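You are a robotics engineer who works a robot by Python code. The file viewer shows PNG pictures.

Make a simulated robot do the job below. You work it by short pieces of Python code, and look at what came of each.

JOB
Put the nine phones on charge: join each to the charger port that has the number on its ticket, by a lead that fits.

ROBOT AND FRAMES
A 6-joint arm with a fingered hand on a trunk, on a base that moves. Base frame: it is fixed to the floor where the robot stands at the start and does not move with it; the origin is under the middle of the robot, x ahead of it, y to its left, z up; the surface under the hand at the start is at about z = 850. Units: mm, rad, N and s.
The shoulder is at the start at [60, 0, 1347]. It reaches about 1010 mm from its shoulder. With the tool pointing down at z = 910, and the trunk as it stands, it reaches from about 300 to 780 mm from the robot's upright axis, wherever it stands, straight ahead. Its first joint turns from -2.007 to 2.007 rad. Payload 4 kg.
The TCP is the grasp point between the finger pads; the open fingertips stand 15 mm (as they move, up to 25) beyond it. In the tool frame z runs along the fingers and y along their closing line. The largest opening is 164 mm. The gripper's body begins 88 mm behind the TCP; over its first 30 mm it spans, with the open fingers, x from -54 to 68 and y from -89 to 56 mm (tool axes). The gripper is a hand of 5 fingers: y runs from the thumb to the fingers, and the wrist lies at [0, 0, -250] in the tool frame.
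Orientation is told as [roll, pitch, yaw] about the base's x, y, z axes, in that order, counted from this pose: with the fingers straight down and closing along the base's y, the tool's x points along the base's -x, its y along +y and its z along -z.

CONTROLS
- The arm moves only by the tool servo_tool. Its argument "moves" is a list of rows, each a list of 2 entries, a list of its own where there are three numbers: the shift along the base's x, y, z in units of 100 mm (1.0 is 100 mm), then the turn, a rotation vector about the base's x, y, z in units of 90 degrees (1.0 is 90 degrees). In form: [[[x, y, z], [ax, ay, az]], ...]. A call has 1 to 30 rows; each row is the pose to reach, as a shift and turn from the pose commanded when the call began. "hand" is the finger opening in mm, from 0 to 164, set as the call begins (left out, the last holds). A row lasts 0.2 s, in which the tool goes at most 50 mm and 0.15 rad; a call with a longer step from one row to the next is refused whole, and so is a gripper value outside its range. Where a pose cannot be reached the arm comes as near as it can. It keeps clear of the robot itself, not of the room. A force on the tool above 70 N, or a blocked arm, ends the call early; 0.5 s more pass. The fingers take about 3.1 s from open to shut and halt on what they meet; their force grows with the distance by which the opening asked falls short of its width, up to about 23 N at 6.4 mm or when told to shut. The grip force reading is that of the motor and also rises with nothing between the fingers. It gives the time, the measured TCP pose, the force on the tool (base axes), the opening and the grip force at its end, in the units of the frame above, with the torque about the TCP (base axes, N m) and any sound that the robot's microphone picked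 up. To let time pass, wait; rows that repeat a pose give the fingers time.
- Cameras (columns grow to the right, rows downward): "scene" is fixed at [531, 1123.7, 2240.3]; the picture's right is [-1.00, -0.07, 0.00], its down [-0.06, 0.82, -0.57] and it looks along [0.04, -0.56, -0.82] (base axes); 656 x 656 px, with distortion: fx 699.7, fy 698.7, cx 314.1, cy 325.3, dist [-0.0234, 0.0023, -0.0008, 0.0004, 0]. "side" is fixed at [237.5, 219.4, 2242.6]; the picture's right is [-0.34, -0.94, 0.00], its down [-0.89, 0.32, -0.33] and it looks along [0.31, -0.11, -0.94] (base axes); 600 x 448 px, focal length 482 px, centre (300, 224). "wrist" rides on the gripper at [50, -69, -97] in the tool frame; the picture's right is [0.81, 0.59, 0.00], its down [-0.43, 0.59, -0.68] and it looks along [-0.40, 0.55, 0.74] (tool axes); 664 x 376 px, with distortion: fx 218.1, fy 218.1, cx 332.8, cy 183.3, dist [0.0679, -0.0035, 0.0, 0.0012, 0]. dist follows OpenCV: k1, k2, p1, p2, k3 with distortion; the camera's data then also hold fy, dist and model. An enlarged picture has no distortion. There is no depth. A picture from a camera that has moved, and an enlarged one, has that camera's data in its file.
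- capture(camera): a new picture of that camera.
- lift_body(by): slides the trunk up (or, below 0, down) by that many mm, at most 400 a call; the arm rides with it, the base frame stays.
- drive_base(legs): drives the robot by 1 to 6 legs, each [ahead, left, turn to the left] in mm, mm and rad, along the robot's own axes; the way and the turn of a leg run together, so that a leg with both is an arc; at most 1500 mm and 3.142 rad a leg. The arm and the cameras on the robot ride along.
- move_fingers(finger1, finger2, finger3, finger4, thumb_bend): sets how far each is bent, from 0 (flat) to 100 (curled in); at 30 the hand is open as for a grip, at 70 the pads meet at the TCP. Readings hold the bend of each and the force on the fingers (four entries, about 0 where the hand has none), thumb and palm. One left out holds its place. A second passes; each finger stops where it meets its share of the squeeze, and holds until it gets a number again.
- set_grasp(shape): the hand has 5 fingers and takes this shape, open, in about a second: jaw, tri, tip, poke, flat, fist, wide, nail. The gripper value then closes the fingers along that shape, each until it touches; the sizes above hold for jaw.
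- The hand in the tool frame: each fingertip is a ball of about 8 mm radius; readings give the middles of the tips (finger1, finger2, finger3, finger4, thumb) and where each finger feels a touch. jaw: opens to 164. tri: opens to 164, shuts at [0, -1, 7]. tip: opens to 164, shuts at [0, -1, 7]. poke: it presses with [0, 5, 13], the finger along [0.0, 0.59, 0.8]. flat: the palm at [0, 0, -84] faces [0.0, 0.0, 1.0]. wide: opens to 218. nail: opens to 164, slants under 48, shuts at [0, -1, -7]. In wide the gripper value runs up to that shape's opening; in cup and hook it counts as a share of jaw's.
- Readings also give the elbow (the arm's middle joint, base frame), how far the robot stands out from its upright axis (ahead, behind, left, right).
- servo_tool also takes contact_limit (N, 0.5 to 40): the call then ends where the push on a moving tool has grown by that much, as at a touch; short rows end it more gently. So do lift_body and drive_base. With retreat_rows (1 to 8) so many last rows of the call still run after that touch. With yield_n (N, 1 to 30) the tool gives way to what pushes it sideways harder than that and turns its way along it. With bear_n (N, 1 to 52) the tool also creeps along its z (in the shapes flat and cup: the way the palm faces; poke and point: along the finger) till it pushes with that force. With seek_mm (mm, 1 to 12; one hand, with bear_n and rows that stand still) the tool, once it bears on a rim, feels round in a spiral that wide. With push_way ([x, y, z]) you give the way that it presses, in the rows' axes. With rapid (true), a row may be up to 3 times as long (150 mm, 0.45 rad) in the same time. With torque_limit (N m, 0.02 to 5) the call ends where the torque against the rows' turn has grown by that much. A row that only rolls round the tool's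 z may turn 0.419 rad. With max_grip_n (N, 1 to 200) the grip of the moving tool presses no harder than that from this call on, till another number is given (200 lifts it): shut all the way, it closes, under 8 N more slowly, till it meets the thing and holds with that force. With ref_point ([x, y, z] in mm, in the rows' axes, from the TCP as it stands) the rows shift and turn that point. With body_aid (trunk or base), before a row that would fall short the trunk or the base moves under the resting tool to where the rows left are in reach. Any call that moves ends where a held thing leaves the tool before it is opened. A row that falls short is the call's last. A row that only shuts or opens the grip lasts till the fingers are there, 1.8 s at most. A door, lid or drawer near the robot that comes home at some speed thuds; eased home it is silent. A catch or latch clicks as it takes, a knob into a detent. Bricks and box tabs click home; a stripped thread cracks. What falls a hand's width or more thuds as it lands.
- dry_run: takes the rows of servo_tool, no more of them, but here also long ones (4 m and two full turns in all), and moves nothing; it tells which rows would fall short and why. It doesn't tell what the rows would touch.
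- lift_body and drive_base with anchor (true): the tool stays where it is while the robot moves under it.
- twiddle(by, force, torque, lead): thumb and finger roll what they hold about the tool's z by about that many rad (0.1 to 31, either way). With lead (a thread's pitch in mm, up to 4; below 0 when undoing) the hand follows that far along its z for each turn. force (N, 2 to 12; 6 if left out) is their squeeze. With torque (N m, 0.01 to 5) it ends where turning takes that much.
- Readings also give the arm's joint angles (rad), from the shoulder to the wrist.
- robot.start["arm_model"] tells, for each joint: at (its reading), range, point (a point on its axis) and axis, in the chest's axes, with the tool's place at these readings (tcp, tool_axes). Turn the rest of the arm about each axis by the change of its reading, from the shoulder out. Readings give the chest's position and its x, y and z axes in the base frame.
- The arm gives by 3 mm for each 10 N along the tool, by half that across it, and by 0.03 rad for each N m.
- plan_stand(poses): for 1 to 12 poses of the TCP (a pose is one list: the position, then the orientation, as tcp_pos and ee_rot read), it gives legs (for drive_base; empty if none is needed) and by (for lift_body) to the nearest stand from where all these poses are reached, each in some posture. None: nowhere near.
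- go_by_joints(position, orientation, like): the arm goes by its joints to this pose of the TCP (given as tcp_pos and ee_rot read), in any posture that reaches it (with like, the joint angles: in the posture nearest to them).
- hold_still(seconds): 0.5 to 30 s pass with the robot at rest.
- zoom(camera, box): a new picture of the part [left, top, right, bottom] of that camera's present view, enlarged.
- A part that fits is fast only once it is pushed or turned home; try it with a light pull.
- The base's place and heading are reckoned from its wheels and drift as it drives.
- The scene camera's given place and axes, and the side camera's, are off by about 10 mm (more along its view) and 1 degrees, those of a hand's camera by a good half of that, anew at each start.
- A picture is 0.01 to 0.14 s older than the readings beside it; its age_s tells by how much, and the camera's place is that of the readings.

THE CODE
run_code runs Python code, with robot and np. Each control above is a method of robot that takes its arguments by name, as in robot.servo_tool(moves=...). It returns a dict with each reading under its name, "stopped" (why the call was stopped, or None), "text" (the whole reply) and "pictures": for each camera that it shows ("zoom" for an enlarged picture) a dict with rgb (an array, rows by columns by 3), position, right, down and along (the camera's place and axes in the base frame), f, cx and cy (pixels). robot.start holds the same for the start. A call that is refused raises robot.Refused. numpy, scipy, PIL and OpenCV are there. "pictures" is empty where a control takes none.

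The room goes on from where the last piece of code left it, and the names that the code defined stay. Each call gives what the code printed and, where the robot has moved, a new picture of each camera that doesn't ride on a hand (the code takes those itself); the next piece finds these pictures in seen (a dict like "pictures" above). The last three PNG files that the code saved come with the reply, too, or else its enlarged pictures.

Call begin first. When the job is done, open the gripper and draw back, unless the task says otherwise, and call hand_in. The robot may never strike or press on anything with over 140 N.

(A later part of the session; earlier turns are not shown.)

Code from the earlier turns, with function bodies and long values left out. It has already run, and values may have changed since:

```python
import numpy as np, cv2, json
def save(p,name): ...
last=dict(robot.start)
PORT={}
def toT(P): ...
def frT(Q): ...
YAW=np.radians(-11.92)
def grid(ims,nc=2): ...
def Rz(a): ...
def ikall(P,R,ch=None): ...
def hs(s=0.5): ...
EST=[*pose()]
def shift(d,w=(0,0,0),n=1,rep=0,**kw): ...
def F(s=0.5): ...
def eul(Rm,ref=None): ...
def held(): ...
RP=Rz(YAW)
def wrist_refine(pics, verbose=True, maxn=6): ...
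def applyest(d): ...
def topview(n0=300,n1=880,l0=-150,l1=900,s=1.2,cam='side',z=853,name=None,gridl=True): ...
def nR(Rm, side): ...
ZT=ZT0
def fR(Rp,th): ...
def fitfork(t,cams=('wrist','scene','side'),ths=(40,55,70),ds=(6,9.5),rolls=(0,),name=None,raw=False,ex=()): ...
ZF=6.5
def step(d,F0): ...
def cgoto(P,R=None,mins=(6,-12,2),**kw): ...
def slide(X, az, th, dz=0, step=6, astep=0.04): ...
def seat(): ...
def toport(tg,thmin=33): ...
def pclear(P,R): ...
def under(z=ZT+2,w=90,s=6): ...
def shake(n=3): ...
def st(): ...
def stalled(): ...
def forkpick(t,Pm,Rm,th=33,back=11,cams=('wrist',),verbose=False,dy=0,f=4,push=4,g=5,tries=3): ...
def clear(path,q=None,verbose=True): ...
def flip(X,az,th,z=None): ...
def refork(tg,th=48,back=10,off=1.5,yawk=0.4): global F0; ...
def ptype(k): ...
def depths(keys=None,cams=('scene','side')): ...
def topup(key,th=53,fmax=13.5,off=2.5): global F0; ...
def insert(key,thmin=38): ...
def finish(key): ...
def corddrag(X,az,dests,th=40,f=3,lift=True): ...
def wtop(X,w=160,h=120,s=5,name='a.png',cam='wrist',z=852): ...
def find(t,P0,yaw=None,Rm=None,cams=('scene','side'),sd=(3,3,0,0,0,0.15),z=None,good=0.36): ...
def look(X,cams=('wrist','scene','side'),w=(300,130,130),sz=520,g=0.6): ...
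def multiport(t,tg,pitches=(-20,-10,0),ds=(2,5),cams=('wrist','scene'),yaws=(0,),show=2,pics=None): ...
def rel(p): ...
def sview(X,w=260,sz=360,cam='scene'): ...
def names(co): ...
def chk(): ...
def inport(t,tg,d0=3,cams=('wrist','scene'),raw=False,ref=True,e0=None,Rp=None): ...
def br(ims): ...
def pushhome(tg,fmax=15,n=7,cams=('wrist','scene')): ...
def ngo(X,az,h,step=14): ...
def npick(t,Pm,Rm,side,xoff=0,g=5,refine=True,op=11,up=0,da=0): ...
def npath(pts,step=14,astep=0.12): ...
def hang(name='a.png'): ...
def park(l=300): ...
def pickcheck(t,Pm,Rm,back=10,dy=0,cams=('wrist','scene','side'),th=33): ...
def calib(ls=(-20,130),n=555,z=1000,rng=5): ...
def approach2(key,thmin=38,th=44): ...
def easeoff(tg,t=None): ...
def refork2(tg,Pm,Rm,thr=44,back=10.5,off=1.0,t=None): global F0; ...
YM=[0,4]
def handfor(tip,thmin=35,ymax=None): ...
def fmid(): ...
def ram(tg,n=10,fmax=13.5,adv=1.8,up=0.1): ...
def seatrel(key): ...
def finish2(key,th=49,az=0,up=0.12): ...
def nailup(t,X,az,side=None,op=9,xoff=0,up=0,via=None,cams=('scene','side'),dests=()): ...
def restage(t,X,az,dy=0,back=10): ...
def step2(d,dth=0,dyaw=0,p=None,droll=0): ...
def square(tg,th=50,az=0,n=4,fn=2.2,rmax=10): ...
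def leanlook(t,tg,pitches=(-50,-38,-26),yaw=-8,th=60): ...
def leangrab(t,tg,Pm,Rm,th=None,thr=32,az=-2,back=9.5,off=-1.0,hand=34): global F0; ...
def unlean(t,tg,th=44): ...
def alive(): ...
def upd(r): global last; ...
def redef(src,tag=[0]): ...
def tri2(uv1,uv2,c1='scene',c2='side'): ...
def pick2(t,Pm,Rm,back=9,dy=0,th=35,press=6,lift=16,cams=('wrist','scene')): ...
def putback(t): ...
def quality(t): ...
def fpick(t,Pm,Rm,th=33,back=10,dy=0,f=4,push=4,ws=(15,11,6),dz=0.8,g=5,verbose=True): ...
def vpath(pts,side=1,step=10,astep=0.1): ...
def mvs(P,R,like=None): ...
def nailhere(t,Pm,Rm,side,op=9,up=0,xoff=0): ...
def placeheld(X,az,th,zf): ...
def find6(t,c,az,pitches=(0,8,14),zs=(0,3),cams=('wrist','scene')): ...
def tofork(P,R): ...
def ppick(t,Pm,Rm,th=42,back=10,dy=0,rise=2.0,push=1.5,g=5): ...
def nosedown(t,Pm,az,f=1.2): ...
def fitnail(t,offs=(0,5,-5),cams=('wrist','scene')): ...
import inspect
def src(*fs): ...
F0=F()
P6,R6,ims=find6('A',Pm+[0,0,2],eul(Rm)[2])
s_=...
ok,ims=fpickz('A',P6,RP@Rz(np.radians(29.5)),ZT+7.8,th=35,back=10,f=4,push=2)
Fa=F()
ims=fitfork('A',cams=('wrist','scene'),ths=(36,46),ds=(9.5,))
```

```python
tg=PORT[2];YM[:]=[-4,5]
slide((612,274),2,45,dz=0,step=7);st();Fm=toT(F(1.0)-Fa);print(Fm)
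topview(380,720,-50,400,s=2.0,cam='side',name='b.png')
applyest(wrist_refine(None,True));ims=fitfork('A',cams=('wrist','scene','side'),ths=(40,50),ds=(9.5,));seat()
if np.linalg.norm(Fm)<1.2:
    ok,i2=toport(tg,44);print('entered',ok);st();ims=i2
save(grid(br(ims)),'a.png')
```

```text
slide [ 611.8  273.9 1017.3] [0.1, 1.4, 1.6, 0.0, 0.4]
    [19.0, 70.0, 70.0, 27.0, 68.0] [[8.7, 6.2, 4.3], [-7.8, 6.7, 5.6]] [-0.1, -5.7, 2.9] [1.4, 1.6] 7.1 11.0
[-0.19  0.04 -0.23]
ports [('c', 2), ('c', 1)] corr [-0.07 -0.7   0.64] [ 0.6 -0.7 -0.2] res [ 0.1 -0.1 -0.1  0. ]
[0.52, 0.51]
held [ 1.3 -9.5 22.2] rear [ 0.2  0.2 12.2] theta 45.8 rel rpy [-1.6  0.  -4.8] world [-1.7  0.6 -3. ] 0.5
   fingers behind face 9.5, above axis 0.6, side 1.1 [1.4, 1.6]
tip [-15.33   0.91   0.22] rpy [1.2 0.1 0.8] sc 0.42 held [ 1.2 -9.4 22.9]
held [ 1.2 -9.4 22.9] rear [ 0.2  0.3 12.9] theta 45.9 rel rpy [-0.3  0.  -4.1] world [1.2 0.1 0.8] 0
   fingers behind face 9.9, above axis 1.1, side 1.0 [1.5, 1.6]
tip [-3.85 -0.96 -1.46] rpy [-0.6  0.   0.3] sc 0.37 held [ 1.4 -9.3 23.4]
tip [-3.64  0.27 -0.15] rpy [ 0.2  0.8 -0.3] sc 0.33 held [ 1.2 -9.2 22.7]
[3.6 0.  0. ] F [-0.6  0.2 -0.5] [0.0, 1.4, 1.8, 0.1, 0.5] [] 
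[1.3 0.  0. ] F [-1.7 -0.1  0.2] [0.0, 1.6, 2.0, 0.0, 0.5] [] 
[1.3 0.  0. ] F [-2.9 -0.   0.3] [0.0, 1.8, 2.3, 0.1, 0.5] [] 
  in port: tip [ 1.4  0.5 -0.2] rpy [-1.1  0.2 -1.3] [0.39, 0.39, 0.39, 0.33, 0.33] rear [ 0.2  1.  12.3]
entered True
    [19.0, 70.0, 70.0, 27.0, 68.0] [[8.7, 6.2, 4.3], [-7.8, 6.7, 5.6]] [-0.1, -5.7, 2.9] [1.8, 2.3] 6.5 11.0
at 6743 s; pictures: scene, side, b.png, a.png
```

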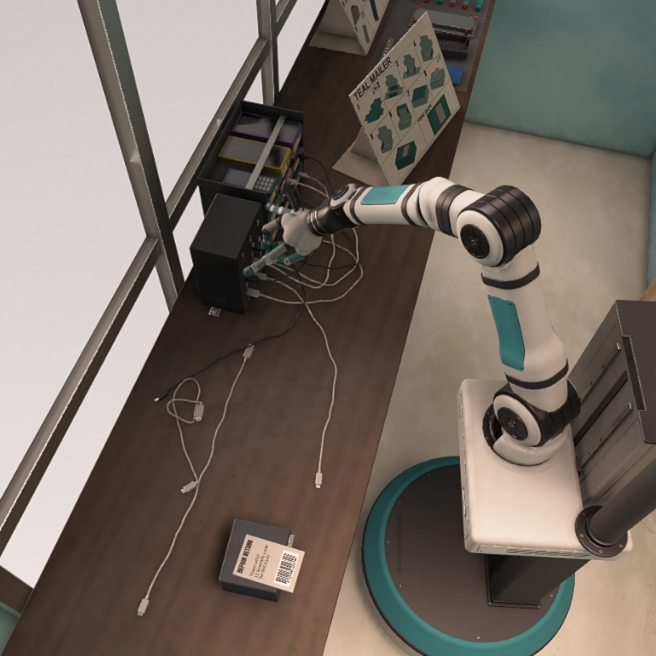

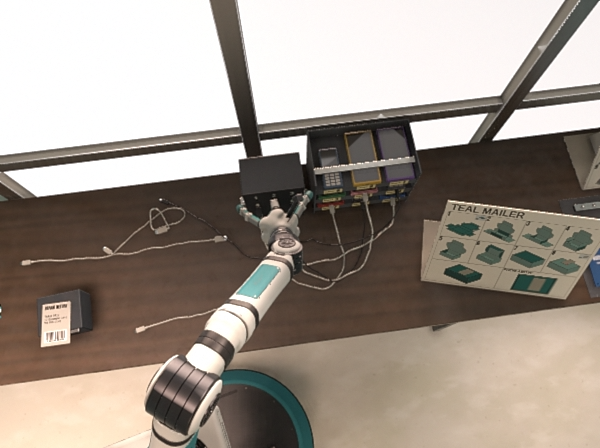

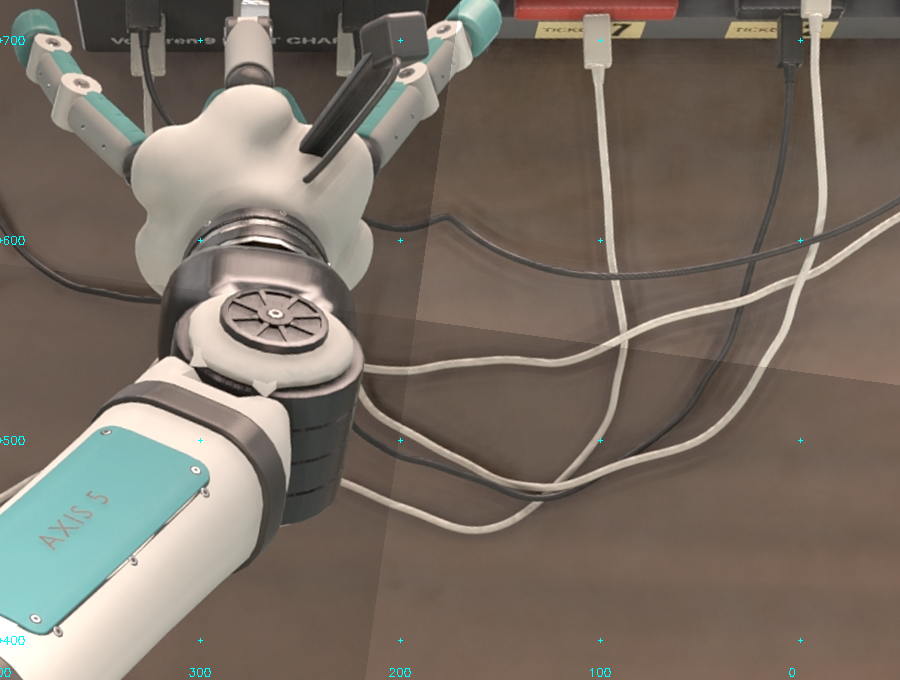

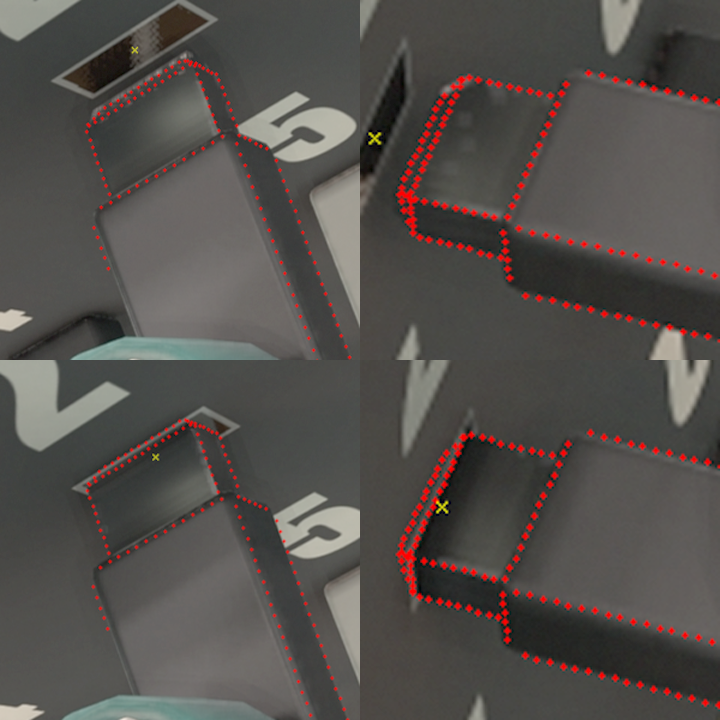

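```python
ok=ram(tg,n=10,up=0.15);print(ok)
ims=inport('A',tg,8 if ok else 5,e0=eul(held()[1]));st();save(grid(br(ims)),'a.png')
```

```text
F [-4.4 -0.2  0.1] [0.0, 2.0, 2.4, 0.1, 0.3] [] 
  F [-5.7 -0.2  0.5] [0.0, 2.3, 2.8, 0.1, 0.1] [] 
  F [-2.1 -0.7  0.5] [0.0, 2.1, 2.3, 0.0, 0.1] [] stopped in row 2: the held thing left the tool; the commanded pose is now the measured one
False
  in port: tip [ 2.3  0.1 -0.4] rpy [ 0.1  2.1 -1.5] [0.33, 0.33, 0.33, np.float64(0.21), 0.33] rear [-0.   2.3 11.2]
    [19.0, 70.0, 70.0, 27.0, 68.0] [[10.0, 8.4, 4.2], [-7.8, 6.4, 4.2]] [-0.1, -5.7, 2.9] [2.1, 2.3] 7.8 11.2
at 6745 s; pictures: scene, side, a.png
```

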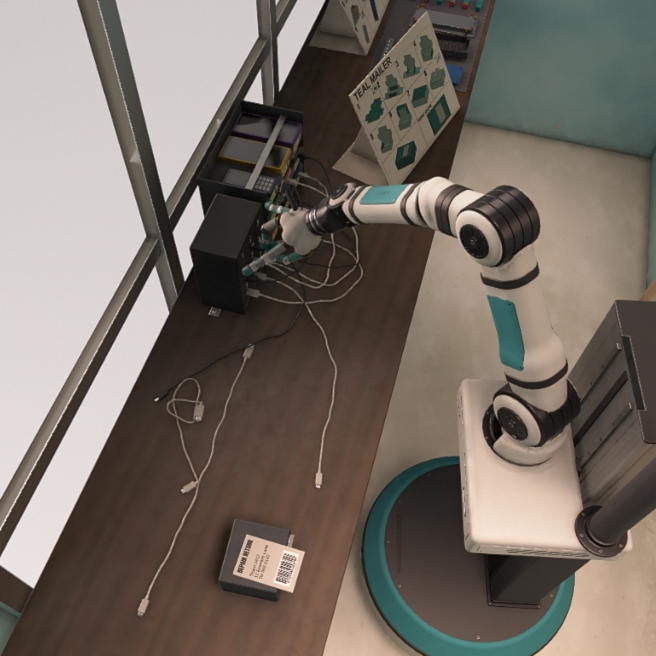

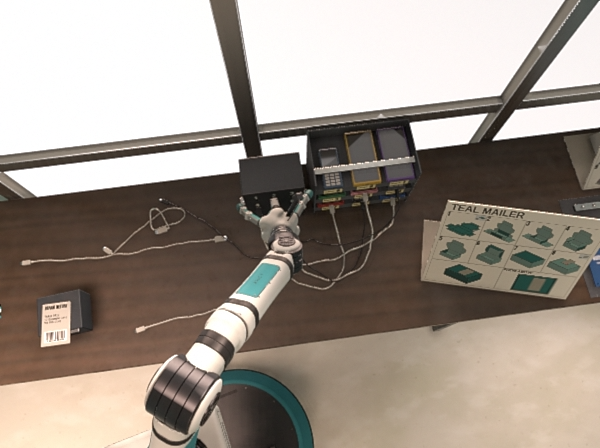

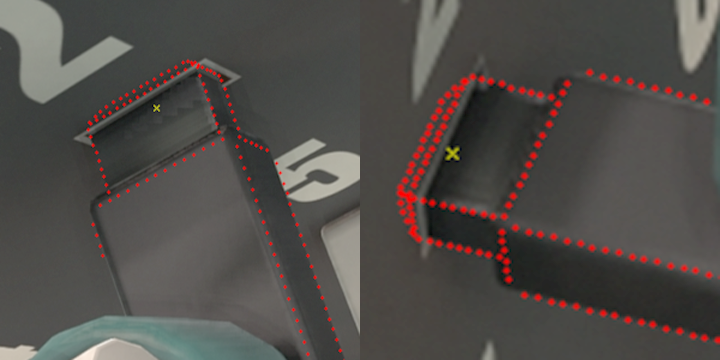

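```python
ok=ram(tg,n=11,up=0.06);print(ok)
ims=inport('A',tg,8 if ok else 5,e0=eul(held()[1]));st();save(grid(br(ims)),'a.png')
```

```text
F [-3.2 -0.1 -0.1] [0.1, 2.2, 2.5, 0.0, 0.0] [] stopped in row 2: the held thing left the tool; the commanded pose is now the measured one
False
  in port: tip [ 2.3  0.2 -0.3] rpy [ 0.5  2.3 -1.5] [0.33, 0.33, 0.28, np.float64(0.23), 0.31] rear [-0.   2.7 11.4]
    [19.0, 70.0, 70.0, 27.0, 68.0] [[10.0, 8.4, 4.2], [-7.8, 6.4, 4.2]] [-0.1, -5.7, 2.9] [2.2, 2.5] 6.5 11.2
at 6746 s; pictures: scene, side, a.png
```

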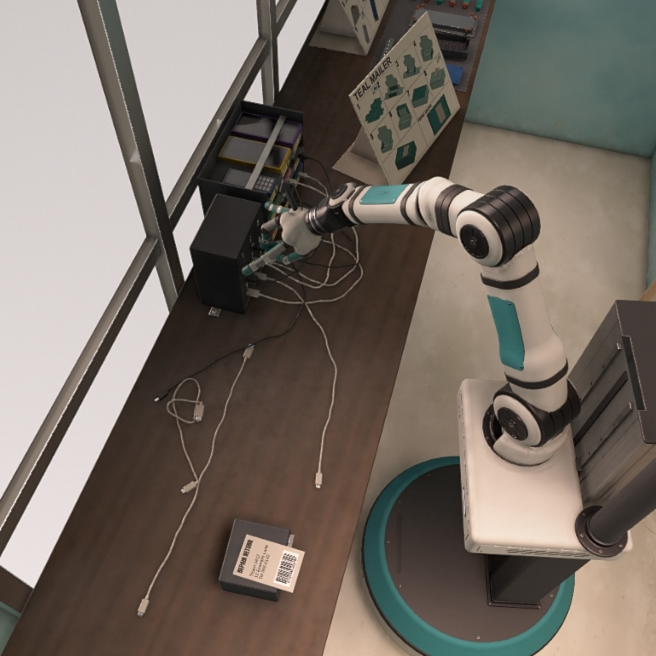

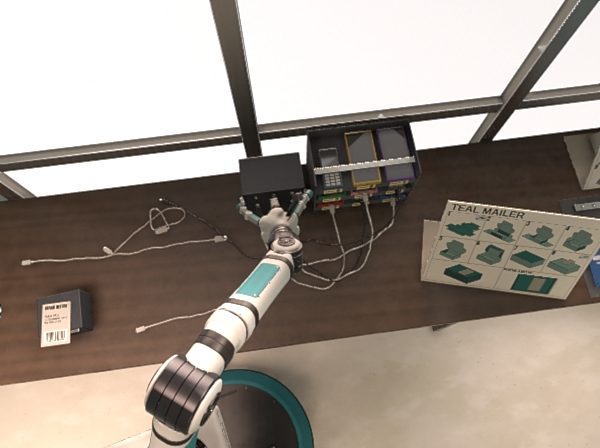

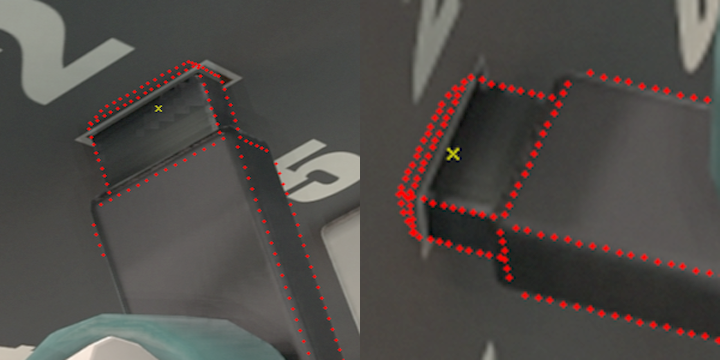

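```python
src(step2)
for j in range(3): step2([0.4,0,0],1.7,0,p=fmid())
st();print(last['finger forces'])
ok=ram(tg,n=11,up=0.08);print(ok)
ims=inport('A',tg,8 if ok else 5,e0=eul(held()[1]));st();save(grid(br(ims)),'a.png')
```

```text
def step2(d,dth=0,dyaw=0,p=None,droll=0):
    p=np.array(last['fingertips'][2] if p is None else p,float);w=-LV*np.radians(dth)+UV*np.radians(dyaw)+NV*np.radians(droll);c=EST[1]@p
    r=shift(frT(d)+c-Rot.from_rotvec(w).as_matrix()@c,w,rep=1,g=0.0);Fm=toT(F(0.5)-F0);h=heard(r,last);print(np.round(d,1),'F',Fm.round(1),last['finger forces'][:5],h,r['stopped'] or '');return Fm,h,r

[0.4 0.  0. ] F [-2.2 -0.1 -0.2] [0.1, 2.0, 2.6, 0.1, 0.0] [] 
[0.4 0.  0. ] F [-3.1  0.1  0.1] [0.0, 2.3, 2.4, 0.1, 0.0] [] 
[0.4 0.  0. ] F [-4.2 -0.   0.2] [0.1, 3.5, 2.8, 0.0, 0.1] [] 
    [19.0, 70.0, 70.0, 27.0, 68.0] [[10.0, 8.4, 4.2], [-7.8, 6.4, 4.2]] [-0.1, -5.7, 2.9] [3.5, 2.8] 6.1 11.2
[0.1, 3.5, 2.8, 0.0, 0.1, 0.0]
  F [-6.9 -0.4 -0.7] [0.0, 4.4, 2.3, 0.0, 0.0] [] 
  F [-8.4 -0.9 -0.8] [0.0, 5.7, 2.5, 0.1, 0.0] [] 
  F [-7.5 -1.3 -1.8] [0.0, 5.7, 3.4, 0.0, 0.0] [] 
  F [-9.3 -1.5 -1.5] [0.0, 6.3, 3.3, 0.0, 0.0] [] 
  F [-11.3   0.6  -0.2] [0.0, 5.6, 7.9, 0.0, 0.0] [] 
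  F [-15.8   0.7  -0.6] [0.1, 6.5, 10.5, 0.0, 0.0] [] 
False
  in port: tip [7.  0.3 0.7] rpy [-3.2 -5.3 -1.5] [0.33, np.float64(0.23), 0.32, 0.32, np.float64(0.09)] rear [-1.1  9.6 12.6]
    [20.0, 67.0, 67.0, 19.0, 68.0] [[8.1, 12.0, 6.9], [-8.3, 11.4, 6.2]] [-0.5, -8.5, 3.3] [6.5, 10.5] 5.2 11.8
at 6754 s; pictures: scene, side, a.png
```

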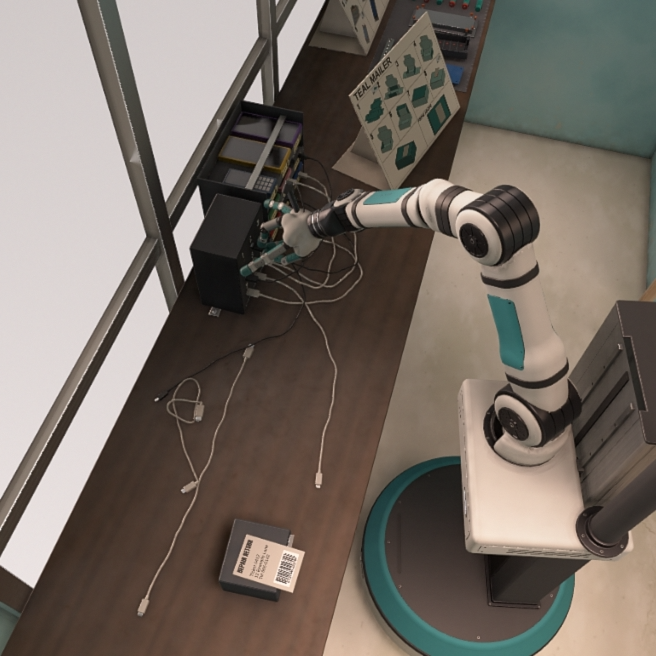

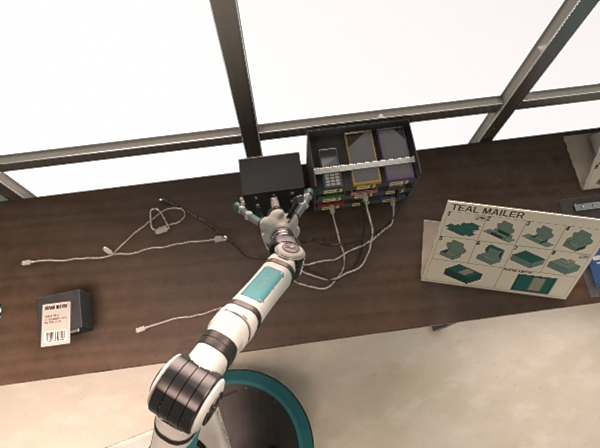

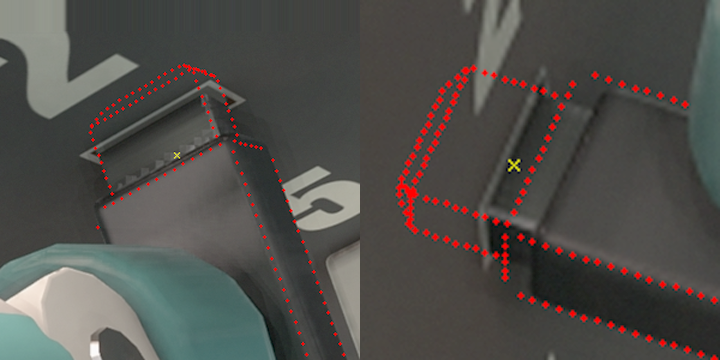

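```python
for k in range(4):
    Fm,h,r=step([-0.2,0,1.1],F0)
    if h or Fm[0]>-10: break
ims=inport('A',tg,5,e0=np.array([-2,-2,-1.]));st();save(grid(br(ims)),'a.png')
```

```text
[-0.2  0.   1.1] F [-15.9   0.8  -1.3] [0.0, 7.1, 10.5, 0.0, 0.1] [] 
   [sound] 6755.6 heard: snap
[-0.2  0.   1.1] F [-9.2  0.  -1.3] [0.1, 6.2, 6.6, 0.0, 0.0] ['heard: snap'] 
  in port: tip [8.2 0.6 0.8] rpy [-1.3 -2.8 -1.3] [0.31, 0.31, 0.31, 0.31, np.float64(0.23)] rear [-0.7  9.1 13.9]
    [20.0, 67.0, 67.0, 19.0, 68.0] [[8.9, 11.6, 6.3], [-8.3, 11.4, 6.2]] [-0.5, -8.5, 3.3] [6.2, 6.6] 5.2 11.9
at 6756 s; pictures: scene, side, a.png
```

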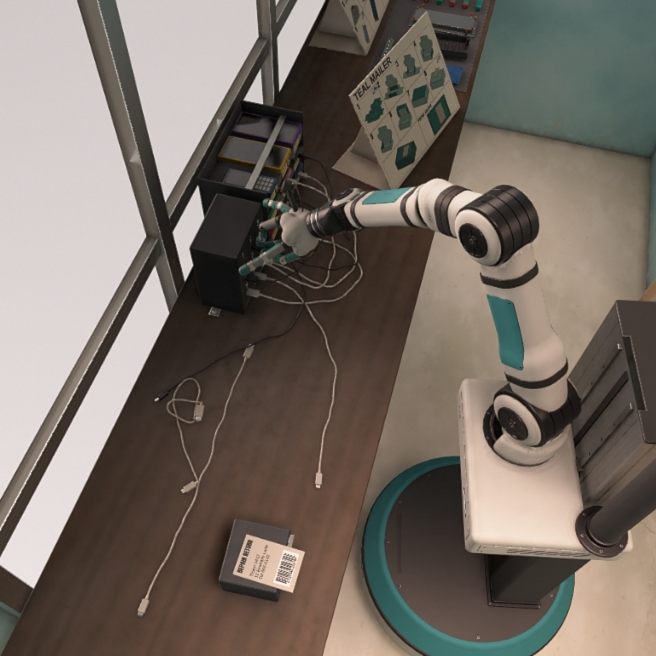

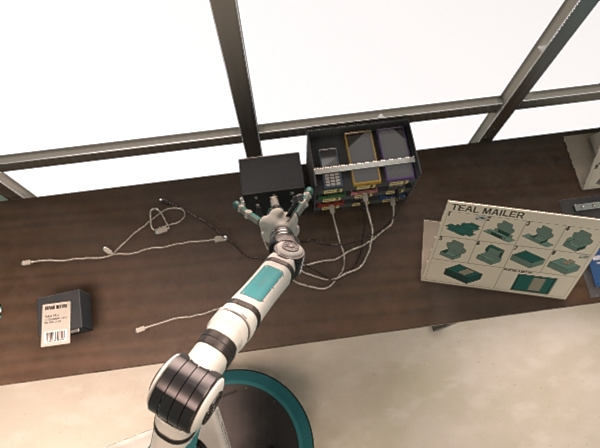

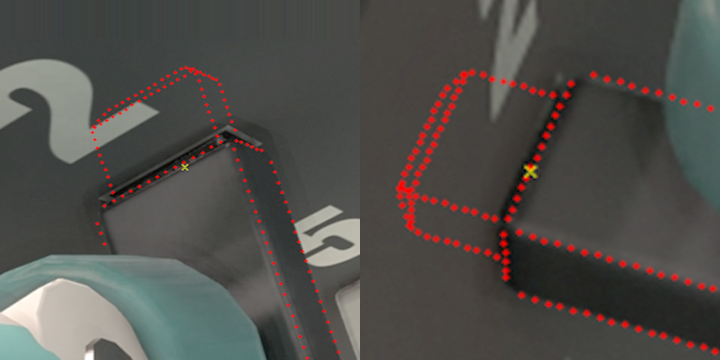

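```python
ims=seatrel(('c',2));cgoto(frT([540,380,1090]),fR(RP@Rz(0.2),50),step=20);hs()
d=depths([('c',2),('p',2),('p',4),('c',4),('p',9),('p',5)]);save(np.hstack(br(d)),'a.png');topview(300,900,-150,1100,s=0.9,cam='side',name='b.png')
```

```text
[1.4 0.  0.3] F [-10.4   0.4  -0.6] [0.0, 6.3, 8.1, 0.1, 0.1] [] 
[1.4 0.  0.3] F [-12.9   0.2  -0.4] [0.0, 7.0, 10.4, 0.0, 0.0] [] 
  in port: tip [ 9.7 -0.8 -0.8] rpy [-1.5 -0.7 -1.7] [0.37, 0.36, 0.37] rear [ 1.6 14.8 39. ]
[]
('c', 2) tip [ 9.5 -0.2  0.1] of 9.2 [-1.6 -2.3 -0.5] 0.34
('c', 4) tip [ 9.6  0.2 -0.2] of 9.2 [ 1.9 -0.4  0.9] 0.33
('p', 2) tip [9.4 0.5 0.5] of 9 [-0.7 -1.2  0.1] 0.27
('p', 4) tip [9.5 0.2 0.3] of 9 [ 4.4 -3.   0.5] 0.35
('p', 5) tip [ 6.7 -0.2 -0. ] of 7 [-2.  -2.8 -3.2] 0.47
('p', 9) tip [ 6.8 -0.3  0. ] of 7 [ 0.  -1.9 -1. ] 0.45
at 6767 s; pictures: scene, side, a.png, b.png
```

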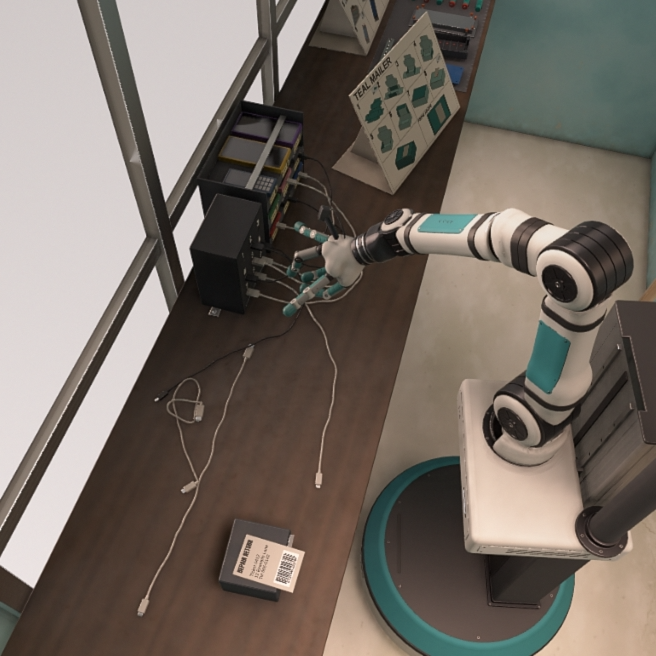

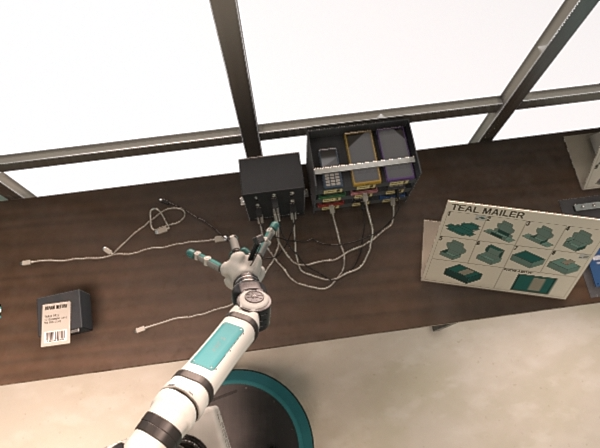

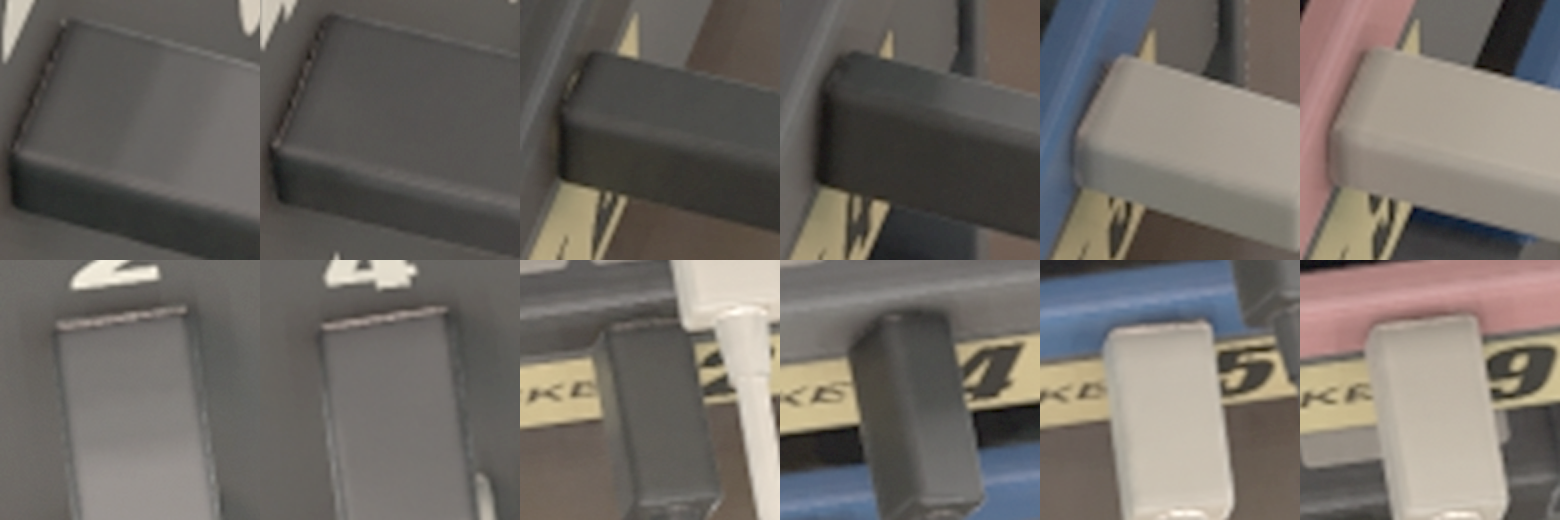

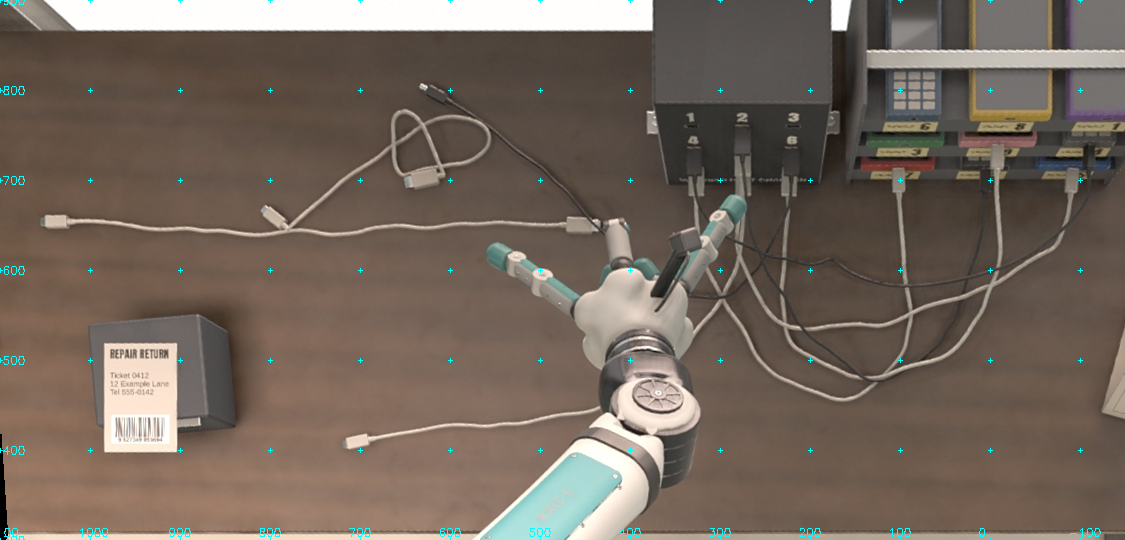

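```python
topview(600,850,520,860,s=3.2,cam='scene',name='a.png');topview(600,850,520,860,s=3.2,cam='side',name='b.png')
```

```text
at 6767 s; pictures: a.png, b.png
```

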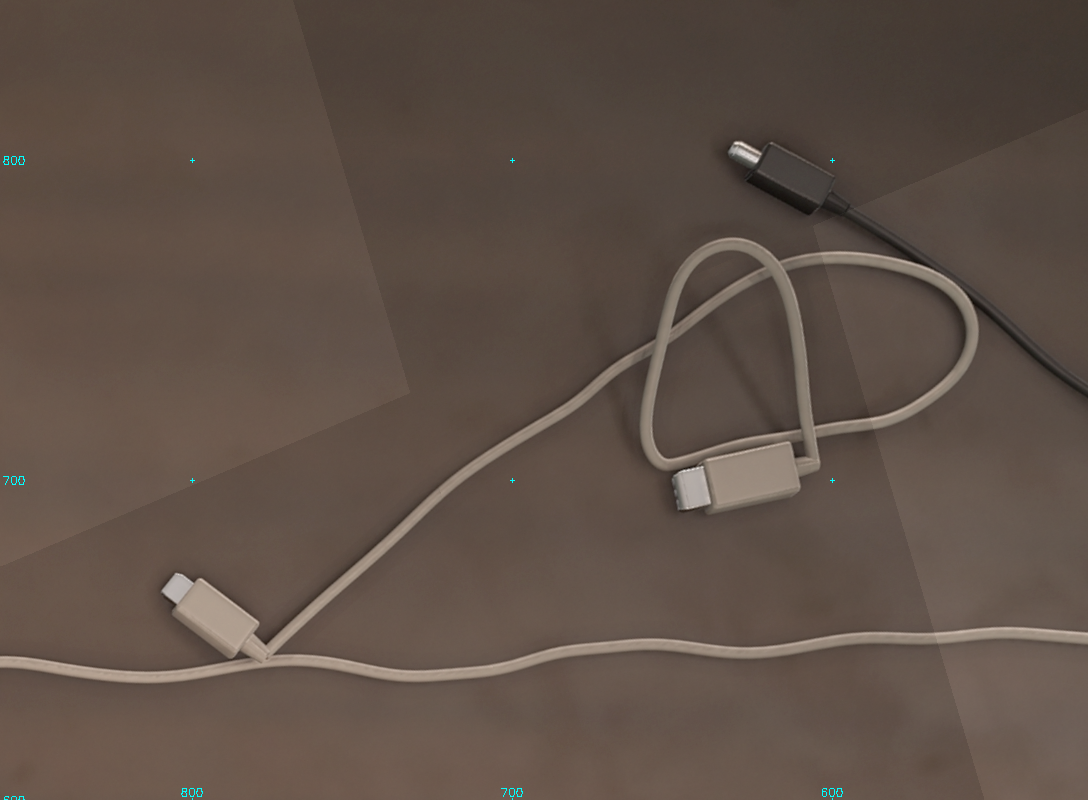

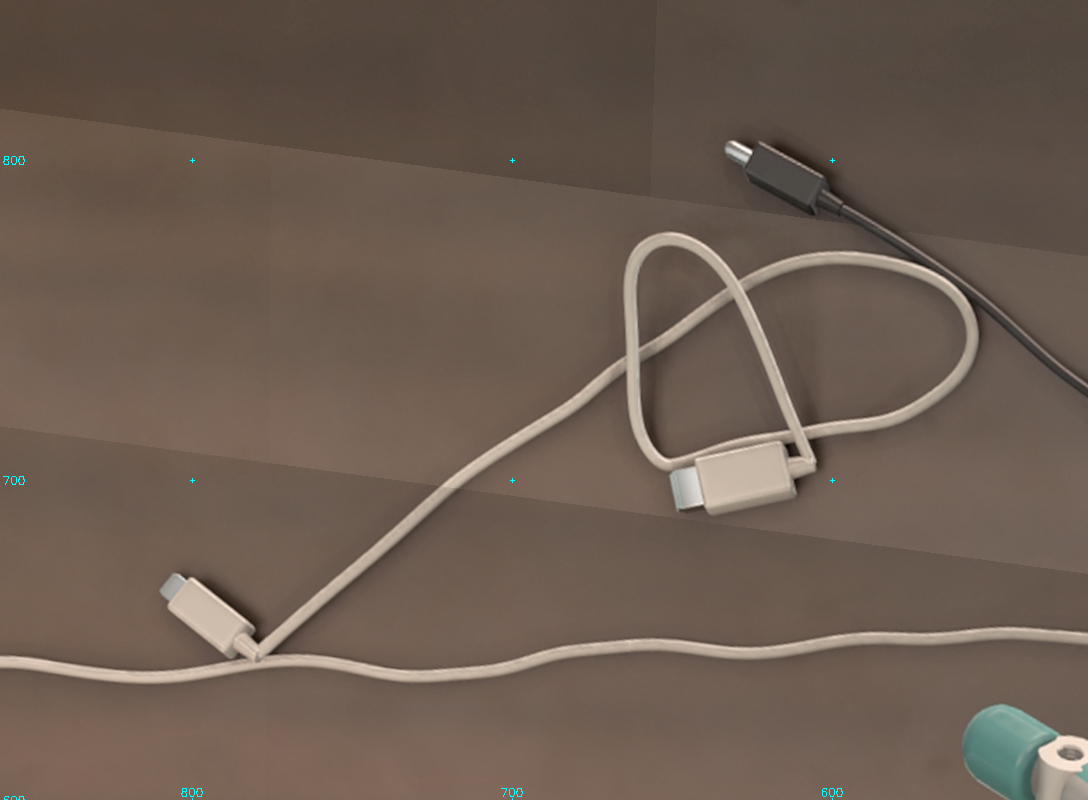

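```python
R=fR(RP@Rz(np.radians(-44)),40);P=frT([700,724,ZT+24])-R@[0,14.5,ZF]
qs=ikall(P+[0,0,45],R);print([q.round(2) for q in qs],np.round(last['joint angles'],2))
cgoto(frT([560,520,1100]),step=25);mvs(P+[0,0,110],R,like=qs[0]);hs()
cgoto(P+[0,0,25],R,step=20);hs();wtop((700,724),name='a.png')
```

```text
[array([-0.24,  0.76,  0.  ,  1.53, -0.95,  0.84, -1.25]), array([-0.24,  0.76,  0.  ,  1.53,  2.19, -0.84,  1.89])] [ 0.86  0.01  0.    2.28 -1.82 -0.62 -1.88]
at 6776 s; pictures: scene, side, a.png
```

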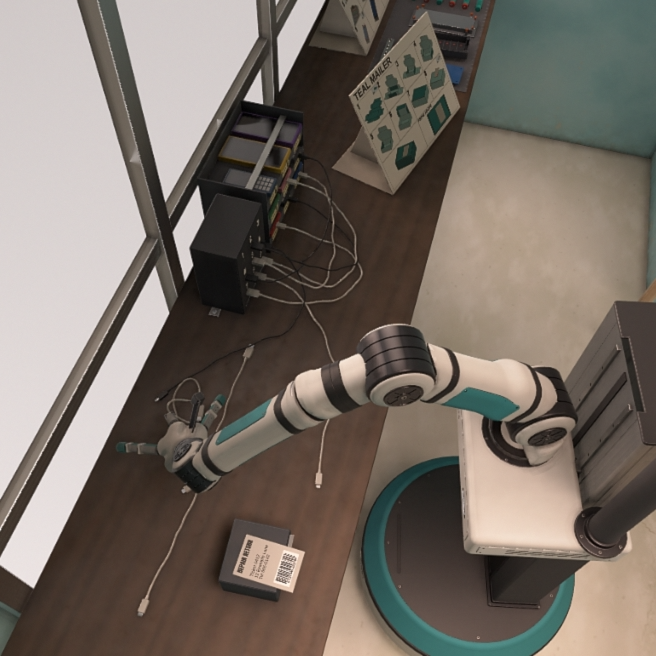

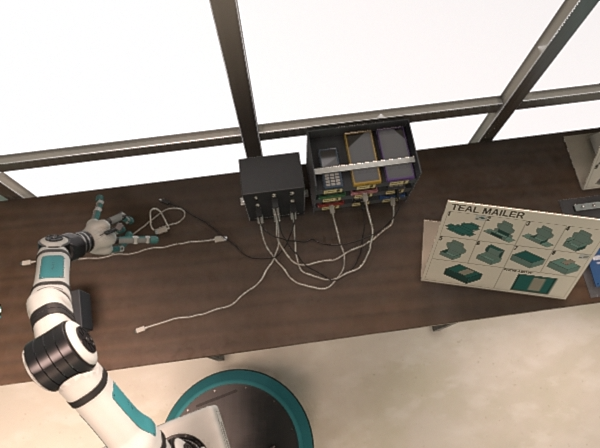

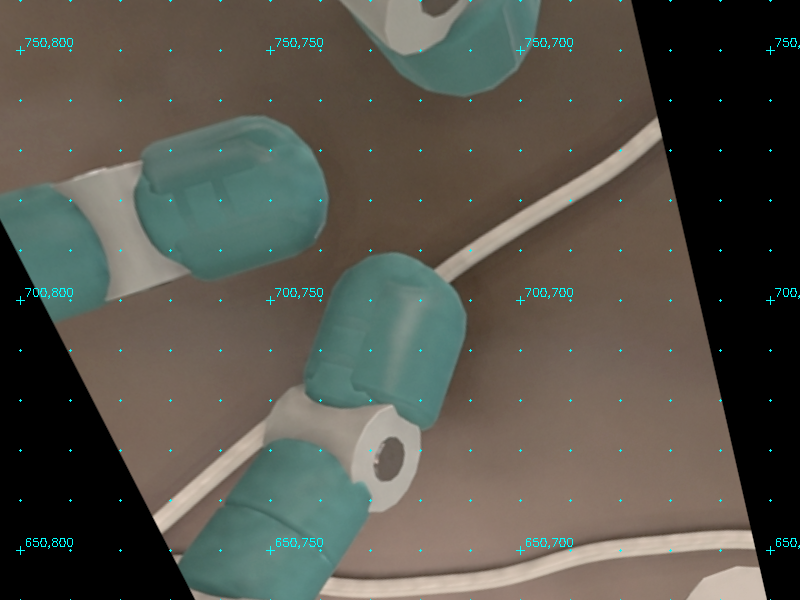

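```python
corddrag((698.5,724),-48,[(724,704)])
cgoto(EST[0]+[0,0,130],step=20);hs()
topview(600,850,520,860,s=3.2,cam='scene',name='a.png');wtop((690,760),w=200,h=150,s=4,name='b.png')
```

```text
[0.0, 69.0, 69.0, 0.0, 69.0] [[6.6, 7.2, 7.4], [-7.9, 9.4, 7.0]] [-0.5, -10.5, 6.7] [2.2, 3.4] 0.0 5.7
    [0.0, 69.0, 69.0, 0.0, 68.0] [[5.7, 10.0, 6.6], [-6.1, 7.9, 6.2]] [-0.5, -10.5, 6.7] [1.5, 3.2] 0.0 6.7
at 6804 s; pictures: scene, side, a.png, b.png
```

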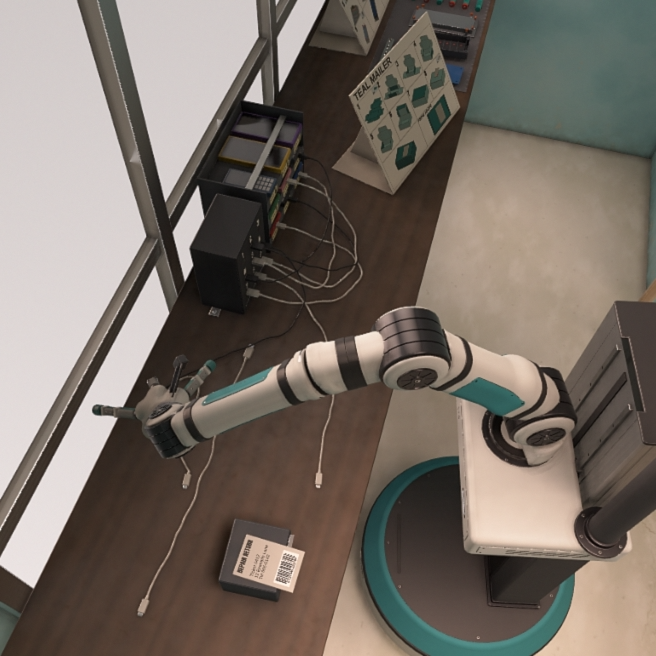

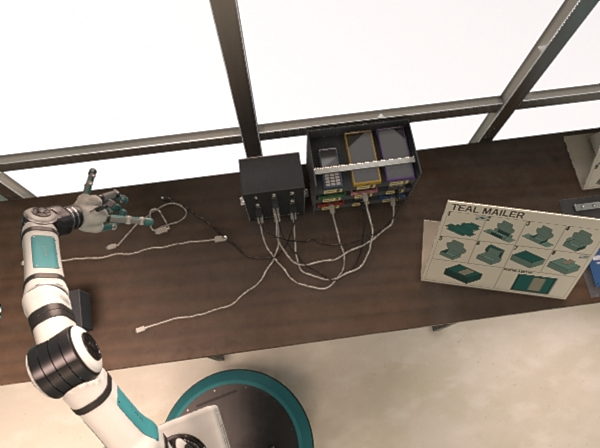

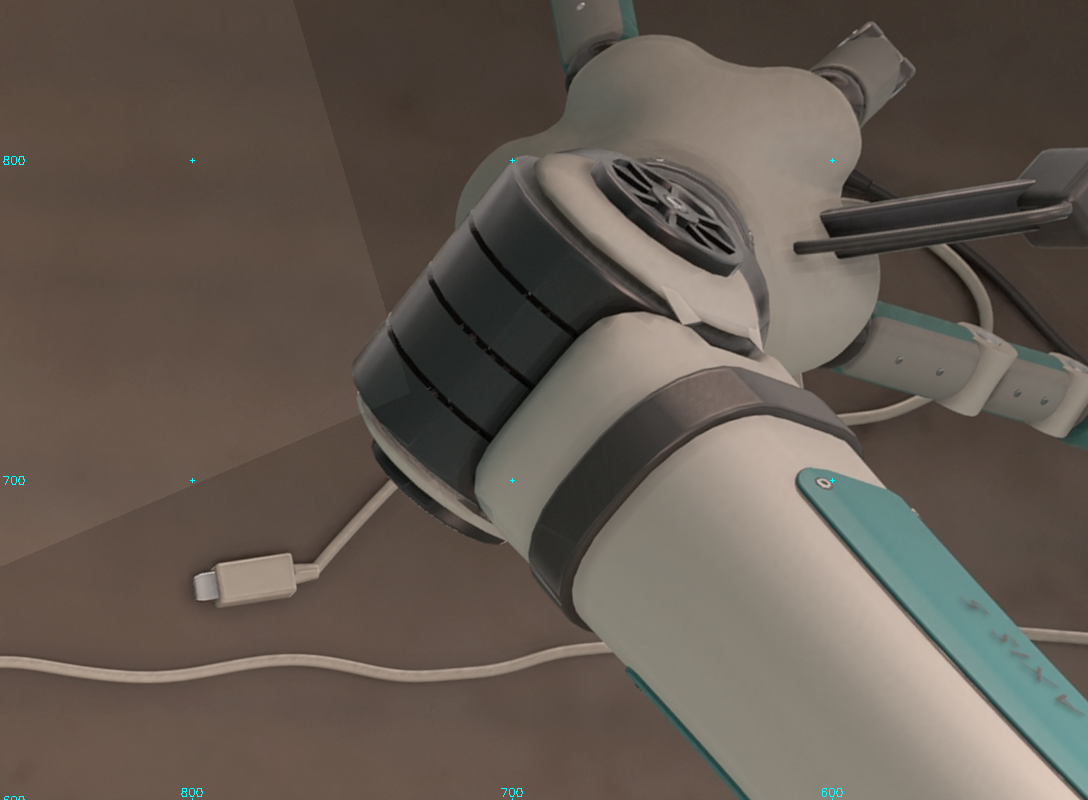

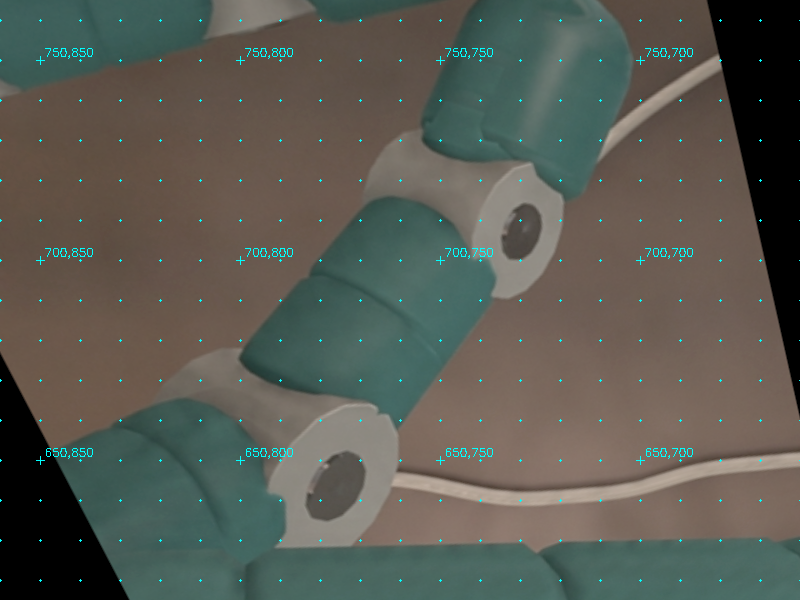

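```python
cgoto(frT([600,700,1060]),step=25)
Pm,Rm,ims=find('C',frT([669,780,854]),yaw=YAW+np.radians(97),cams=('scene','side'),sd=(3,3,0,0,0,0.1))
for side in(1,-1):
    print(side,[q.round(2) for q in ikall(Pm,nR(Rm,side))])
    for X,az in(((560,450),60),((445,60),0),((445,60),25)): print('   ',X,az,[q.round(2) for q in ikall(frT([X[0],X[1],880]),nR(RP@Rz(np.radians(az)),side))])
save(grid(ims),'a.png')
```

```text
find C [668.52 780.77 853.5 ] [ 0.   0.  98.4] 0.53 2
1 [array([-0.11,  0.93,  0.  ,  1.29,  0.  ,  0.93,  0.19])]
    (560, 450) 60 [array([0.45, 0.58, 0.  , 1.85, 0.  , 0.72, 0.3 ])]
    (445, 60) 0 [array([1.14, 0.85, 0.  , 1.35, 0.  , 0.94, 0.66])]
    (445, 60) 25 [array([1.14, 0.85, 0.  , 1.35, 0.  , 0.94, 0.22])]
-1 [array([-0.11,  0.93,  0.  ,  1.29,  0.  ,  0.93, -2.95])]
    (560, 450) 60 [array([ 0.45,  0.58,  0.  ,  1.85,  0.  ,  0.72, -2.84])]
    (445, 60) 0 [array([ 1.14,  0.85,  0.  ,  1.35,  0.  ,  0.94, -2.48])]
    (445, 60) 25 [array([ 1.14,  0.85,  0.  ,  1.35,  0.  ,  0.94, -2.92])]
at 6806 s; pictures: scene, side, a.png
```

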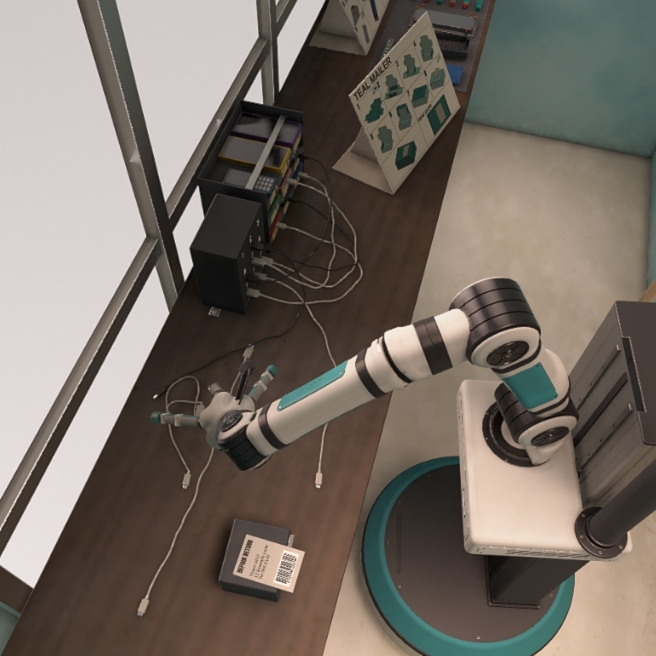

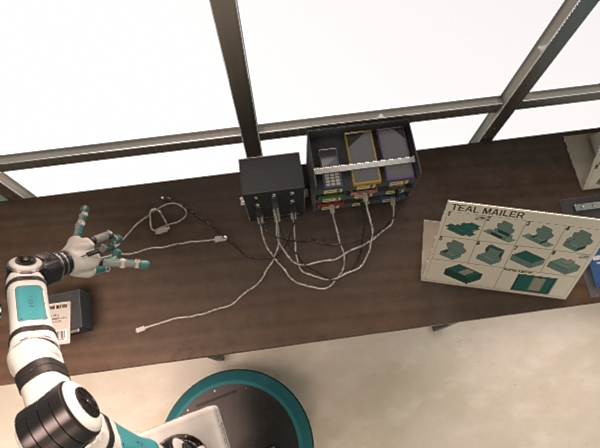

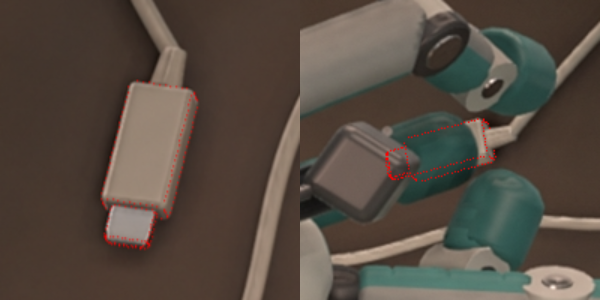

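```python
ok=nailhere('C',Pm,Rm,1);print(ok)
ims=look(EST[0]-[0,0,10],w=(370,400,400),sz=400)
if ok:
    npath([((660,760),98,120),((660,700),98,300)])
save(np.hstack(ims),'b.png');hang()
```

```text
find C [670.46 780.02 853.5 ] [ 0.   0.  99.2] 0.5 2
down [671.7 781.5 848.8] [0.0, 0.3, 1.1, 0.1, 1.9, 0.1]
held 10.7 [0.1, 2.7, 2.5, 0.0, 4.7, 0.1] None
True
ik [ 660.  704. 1137.] [0.   0.55 0.   1.19 0.   1.41 0.09] 1.4714761840922704e-09
Traceback (most recent call last):
  File "code513", line 4, in <module>
    npath([((660,760),98,120),((660,700),98,300)])
    ~~~~~^^^^^^^^^^^^^^^^^^^^^^^^^^^^^^^^^^^^^^^^^
  File "code280", line 11, in npath
    if e>0.5 or not okq(q,0.01): print('ik',toT(P).round(),q.round(2),e);raise RuntimeError('reach')
                                                                         ^^^^^^^^^^^^^^^^^^^^^^^^^^^
RuntimeError: reach
at 6828 s; pictures: scene, side, 12398_zoom.png, 12400_zoom.png, 12402_zoom.png
```

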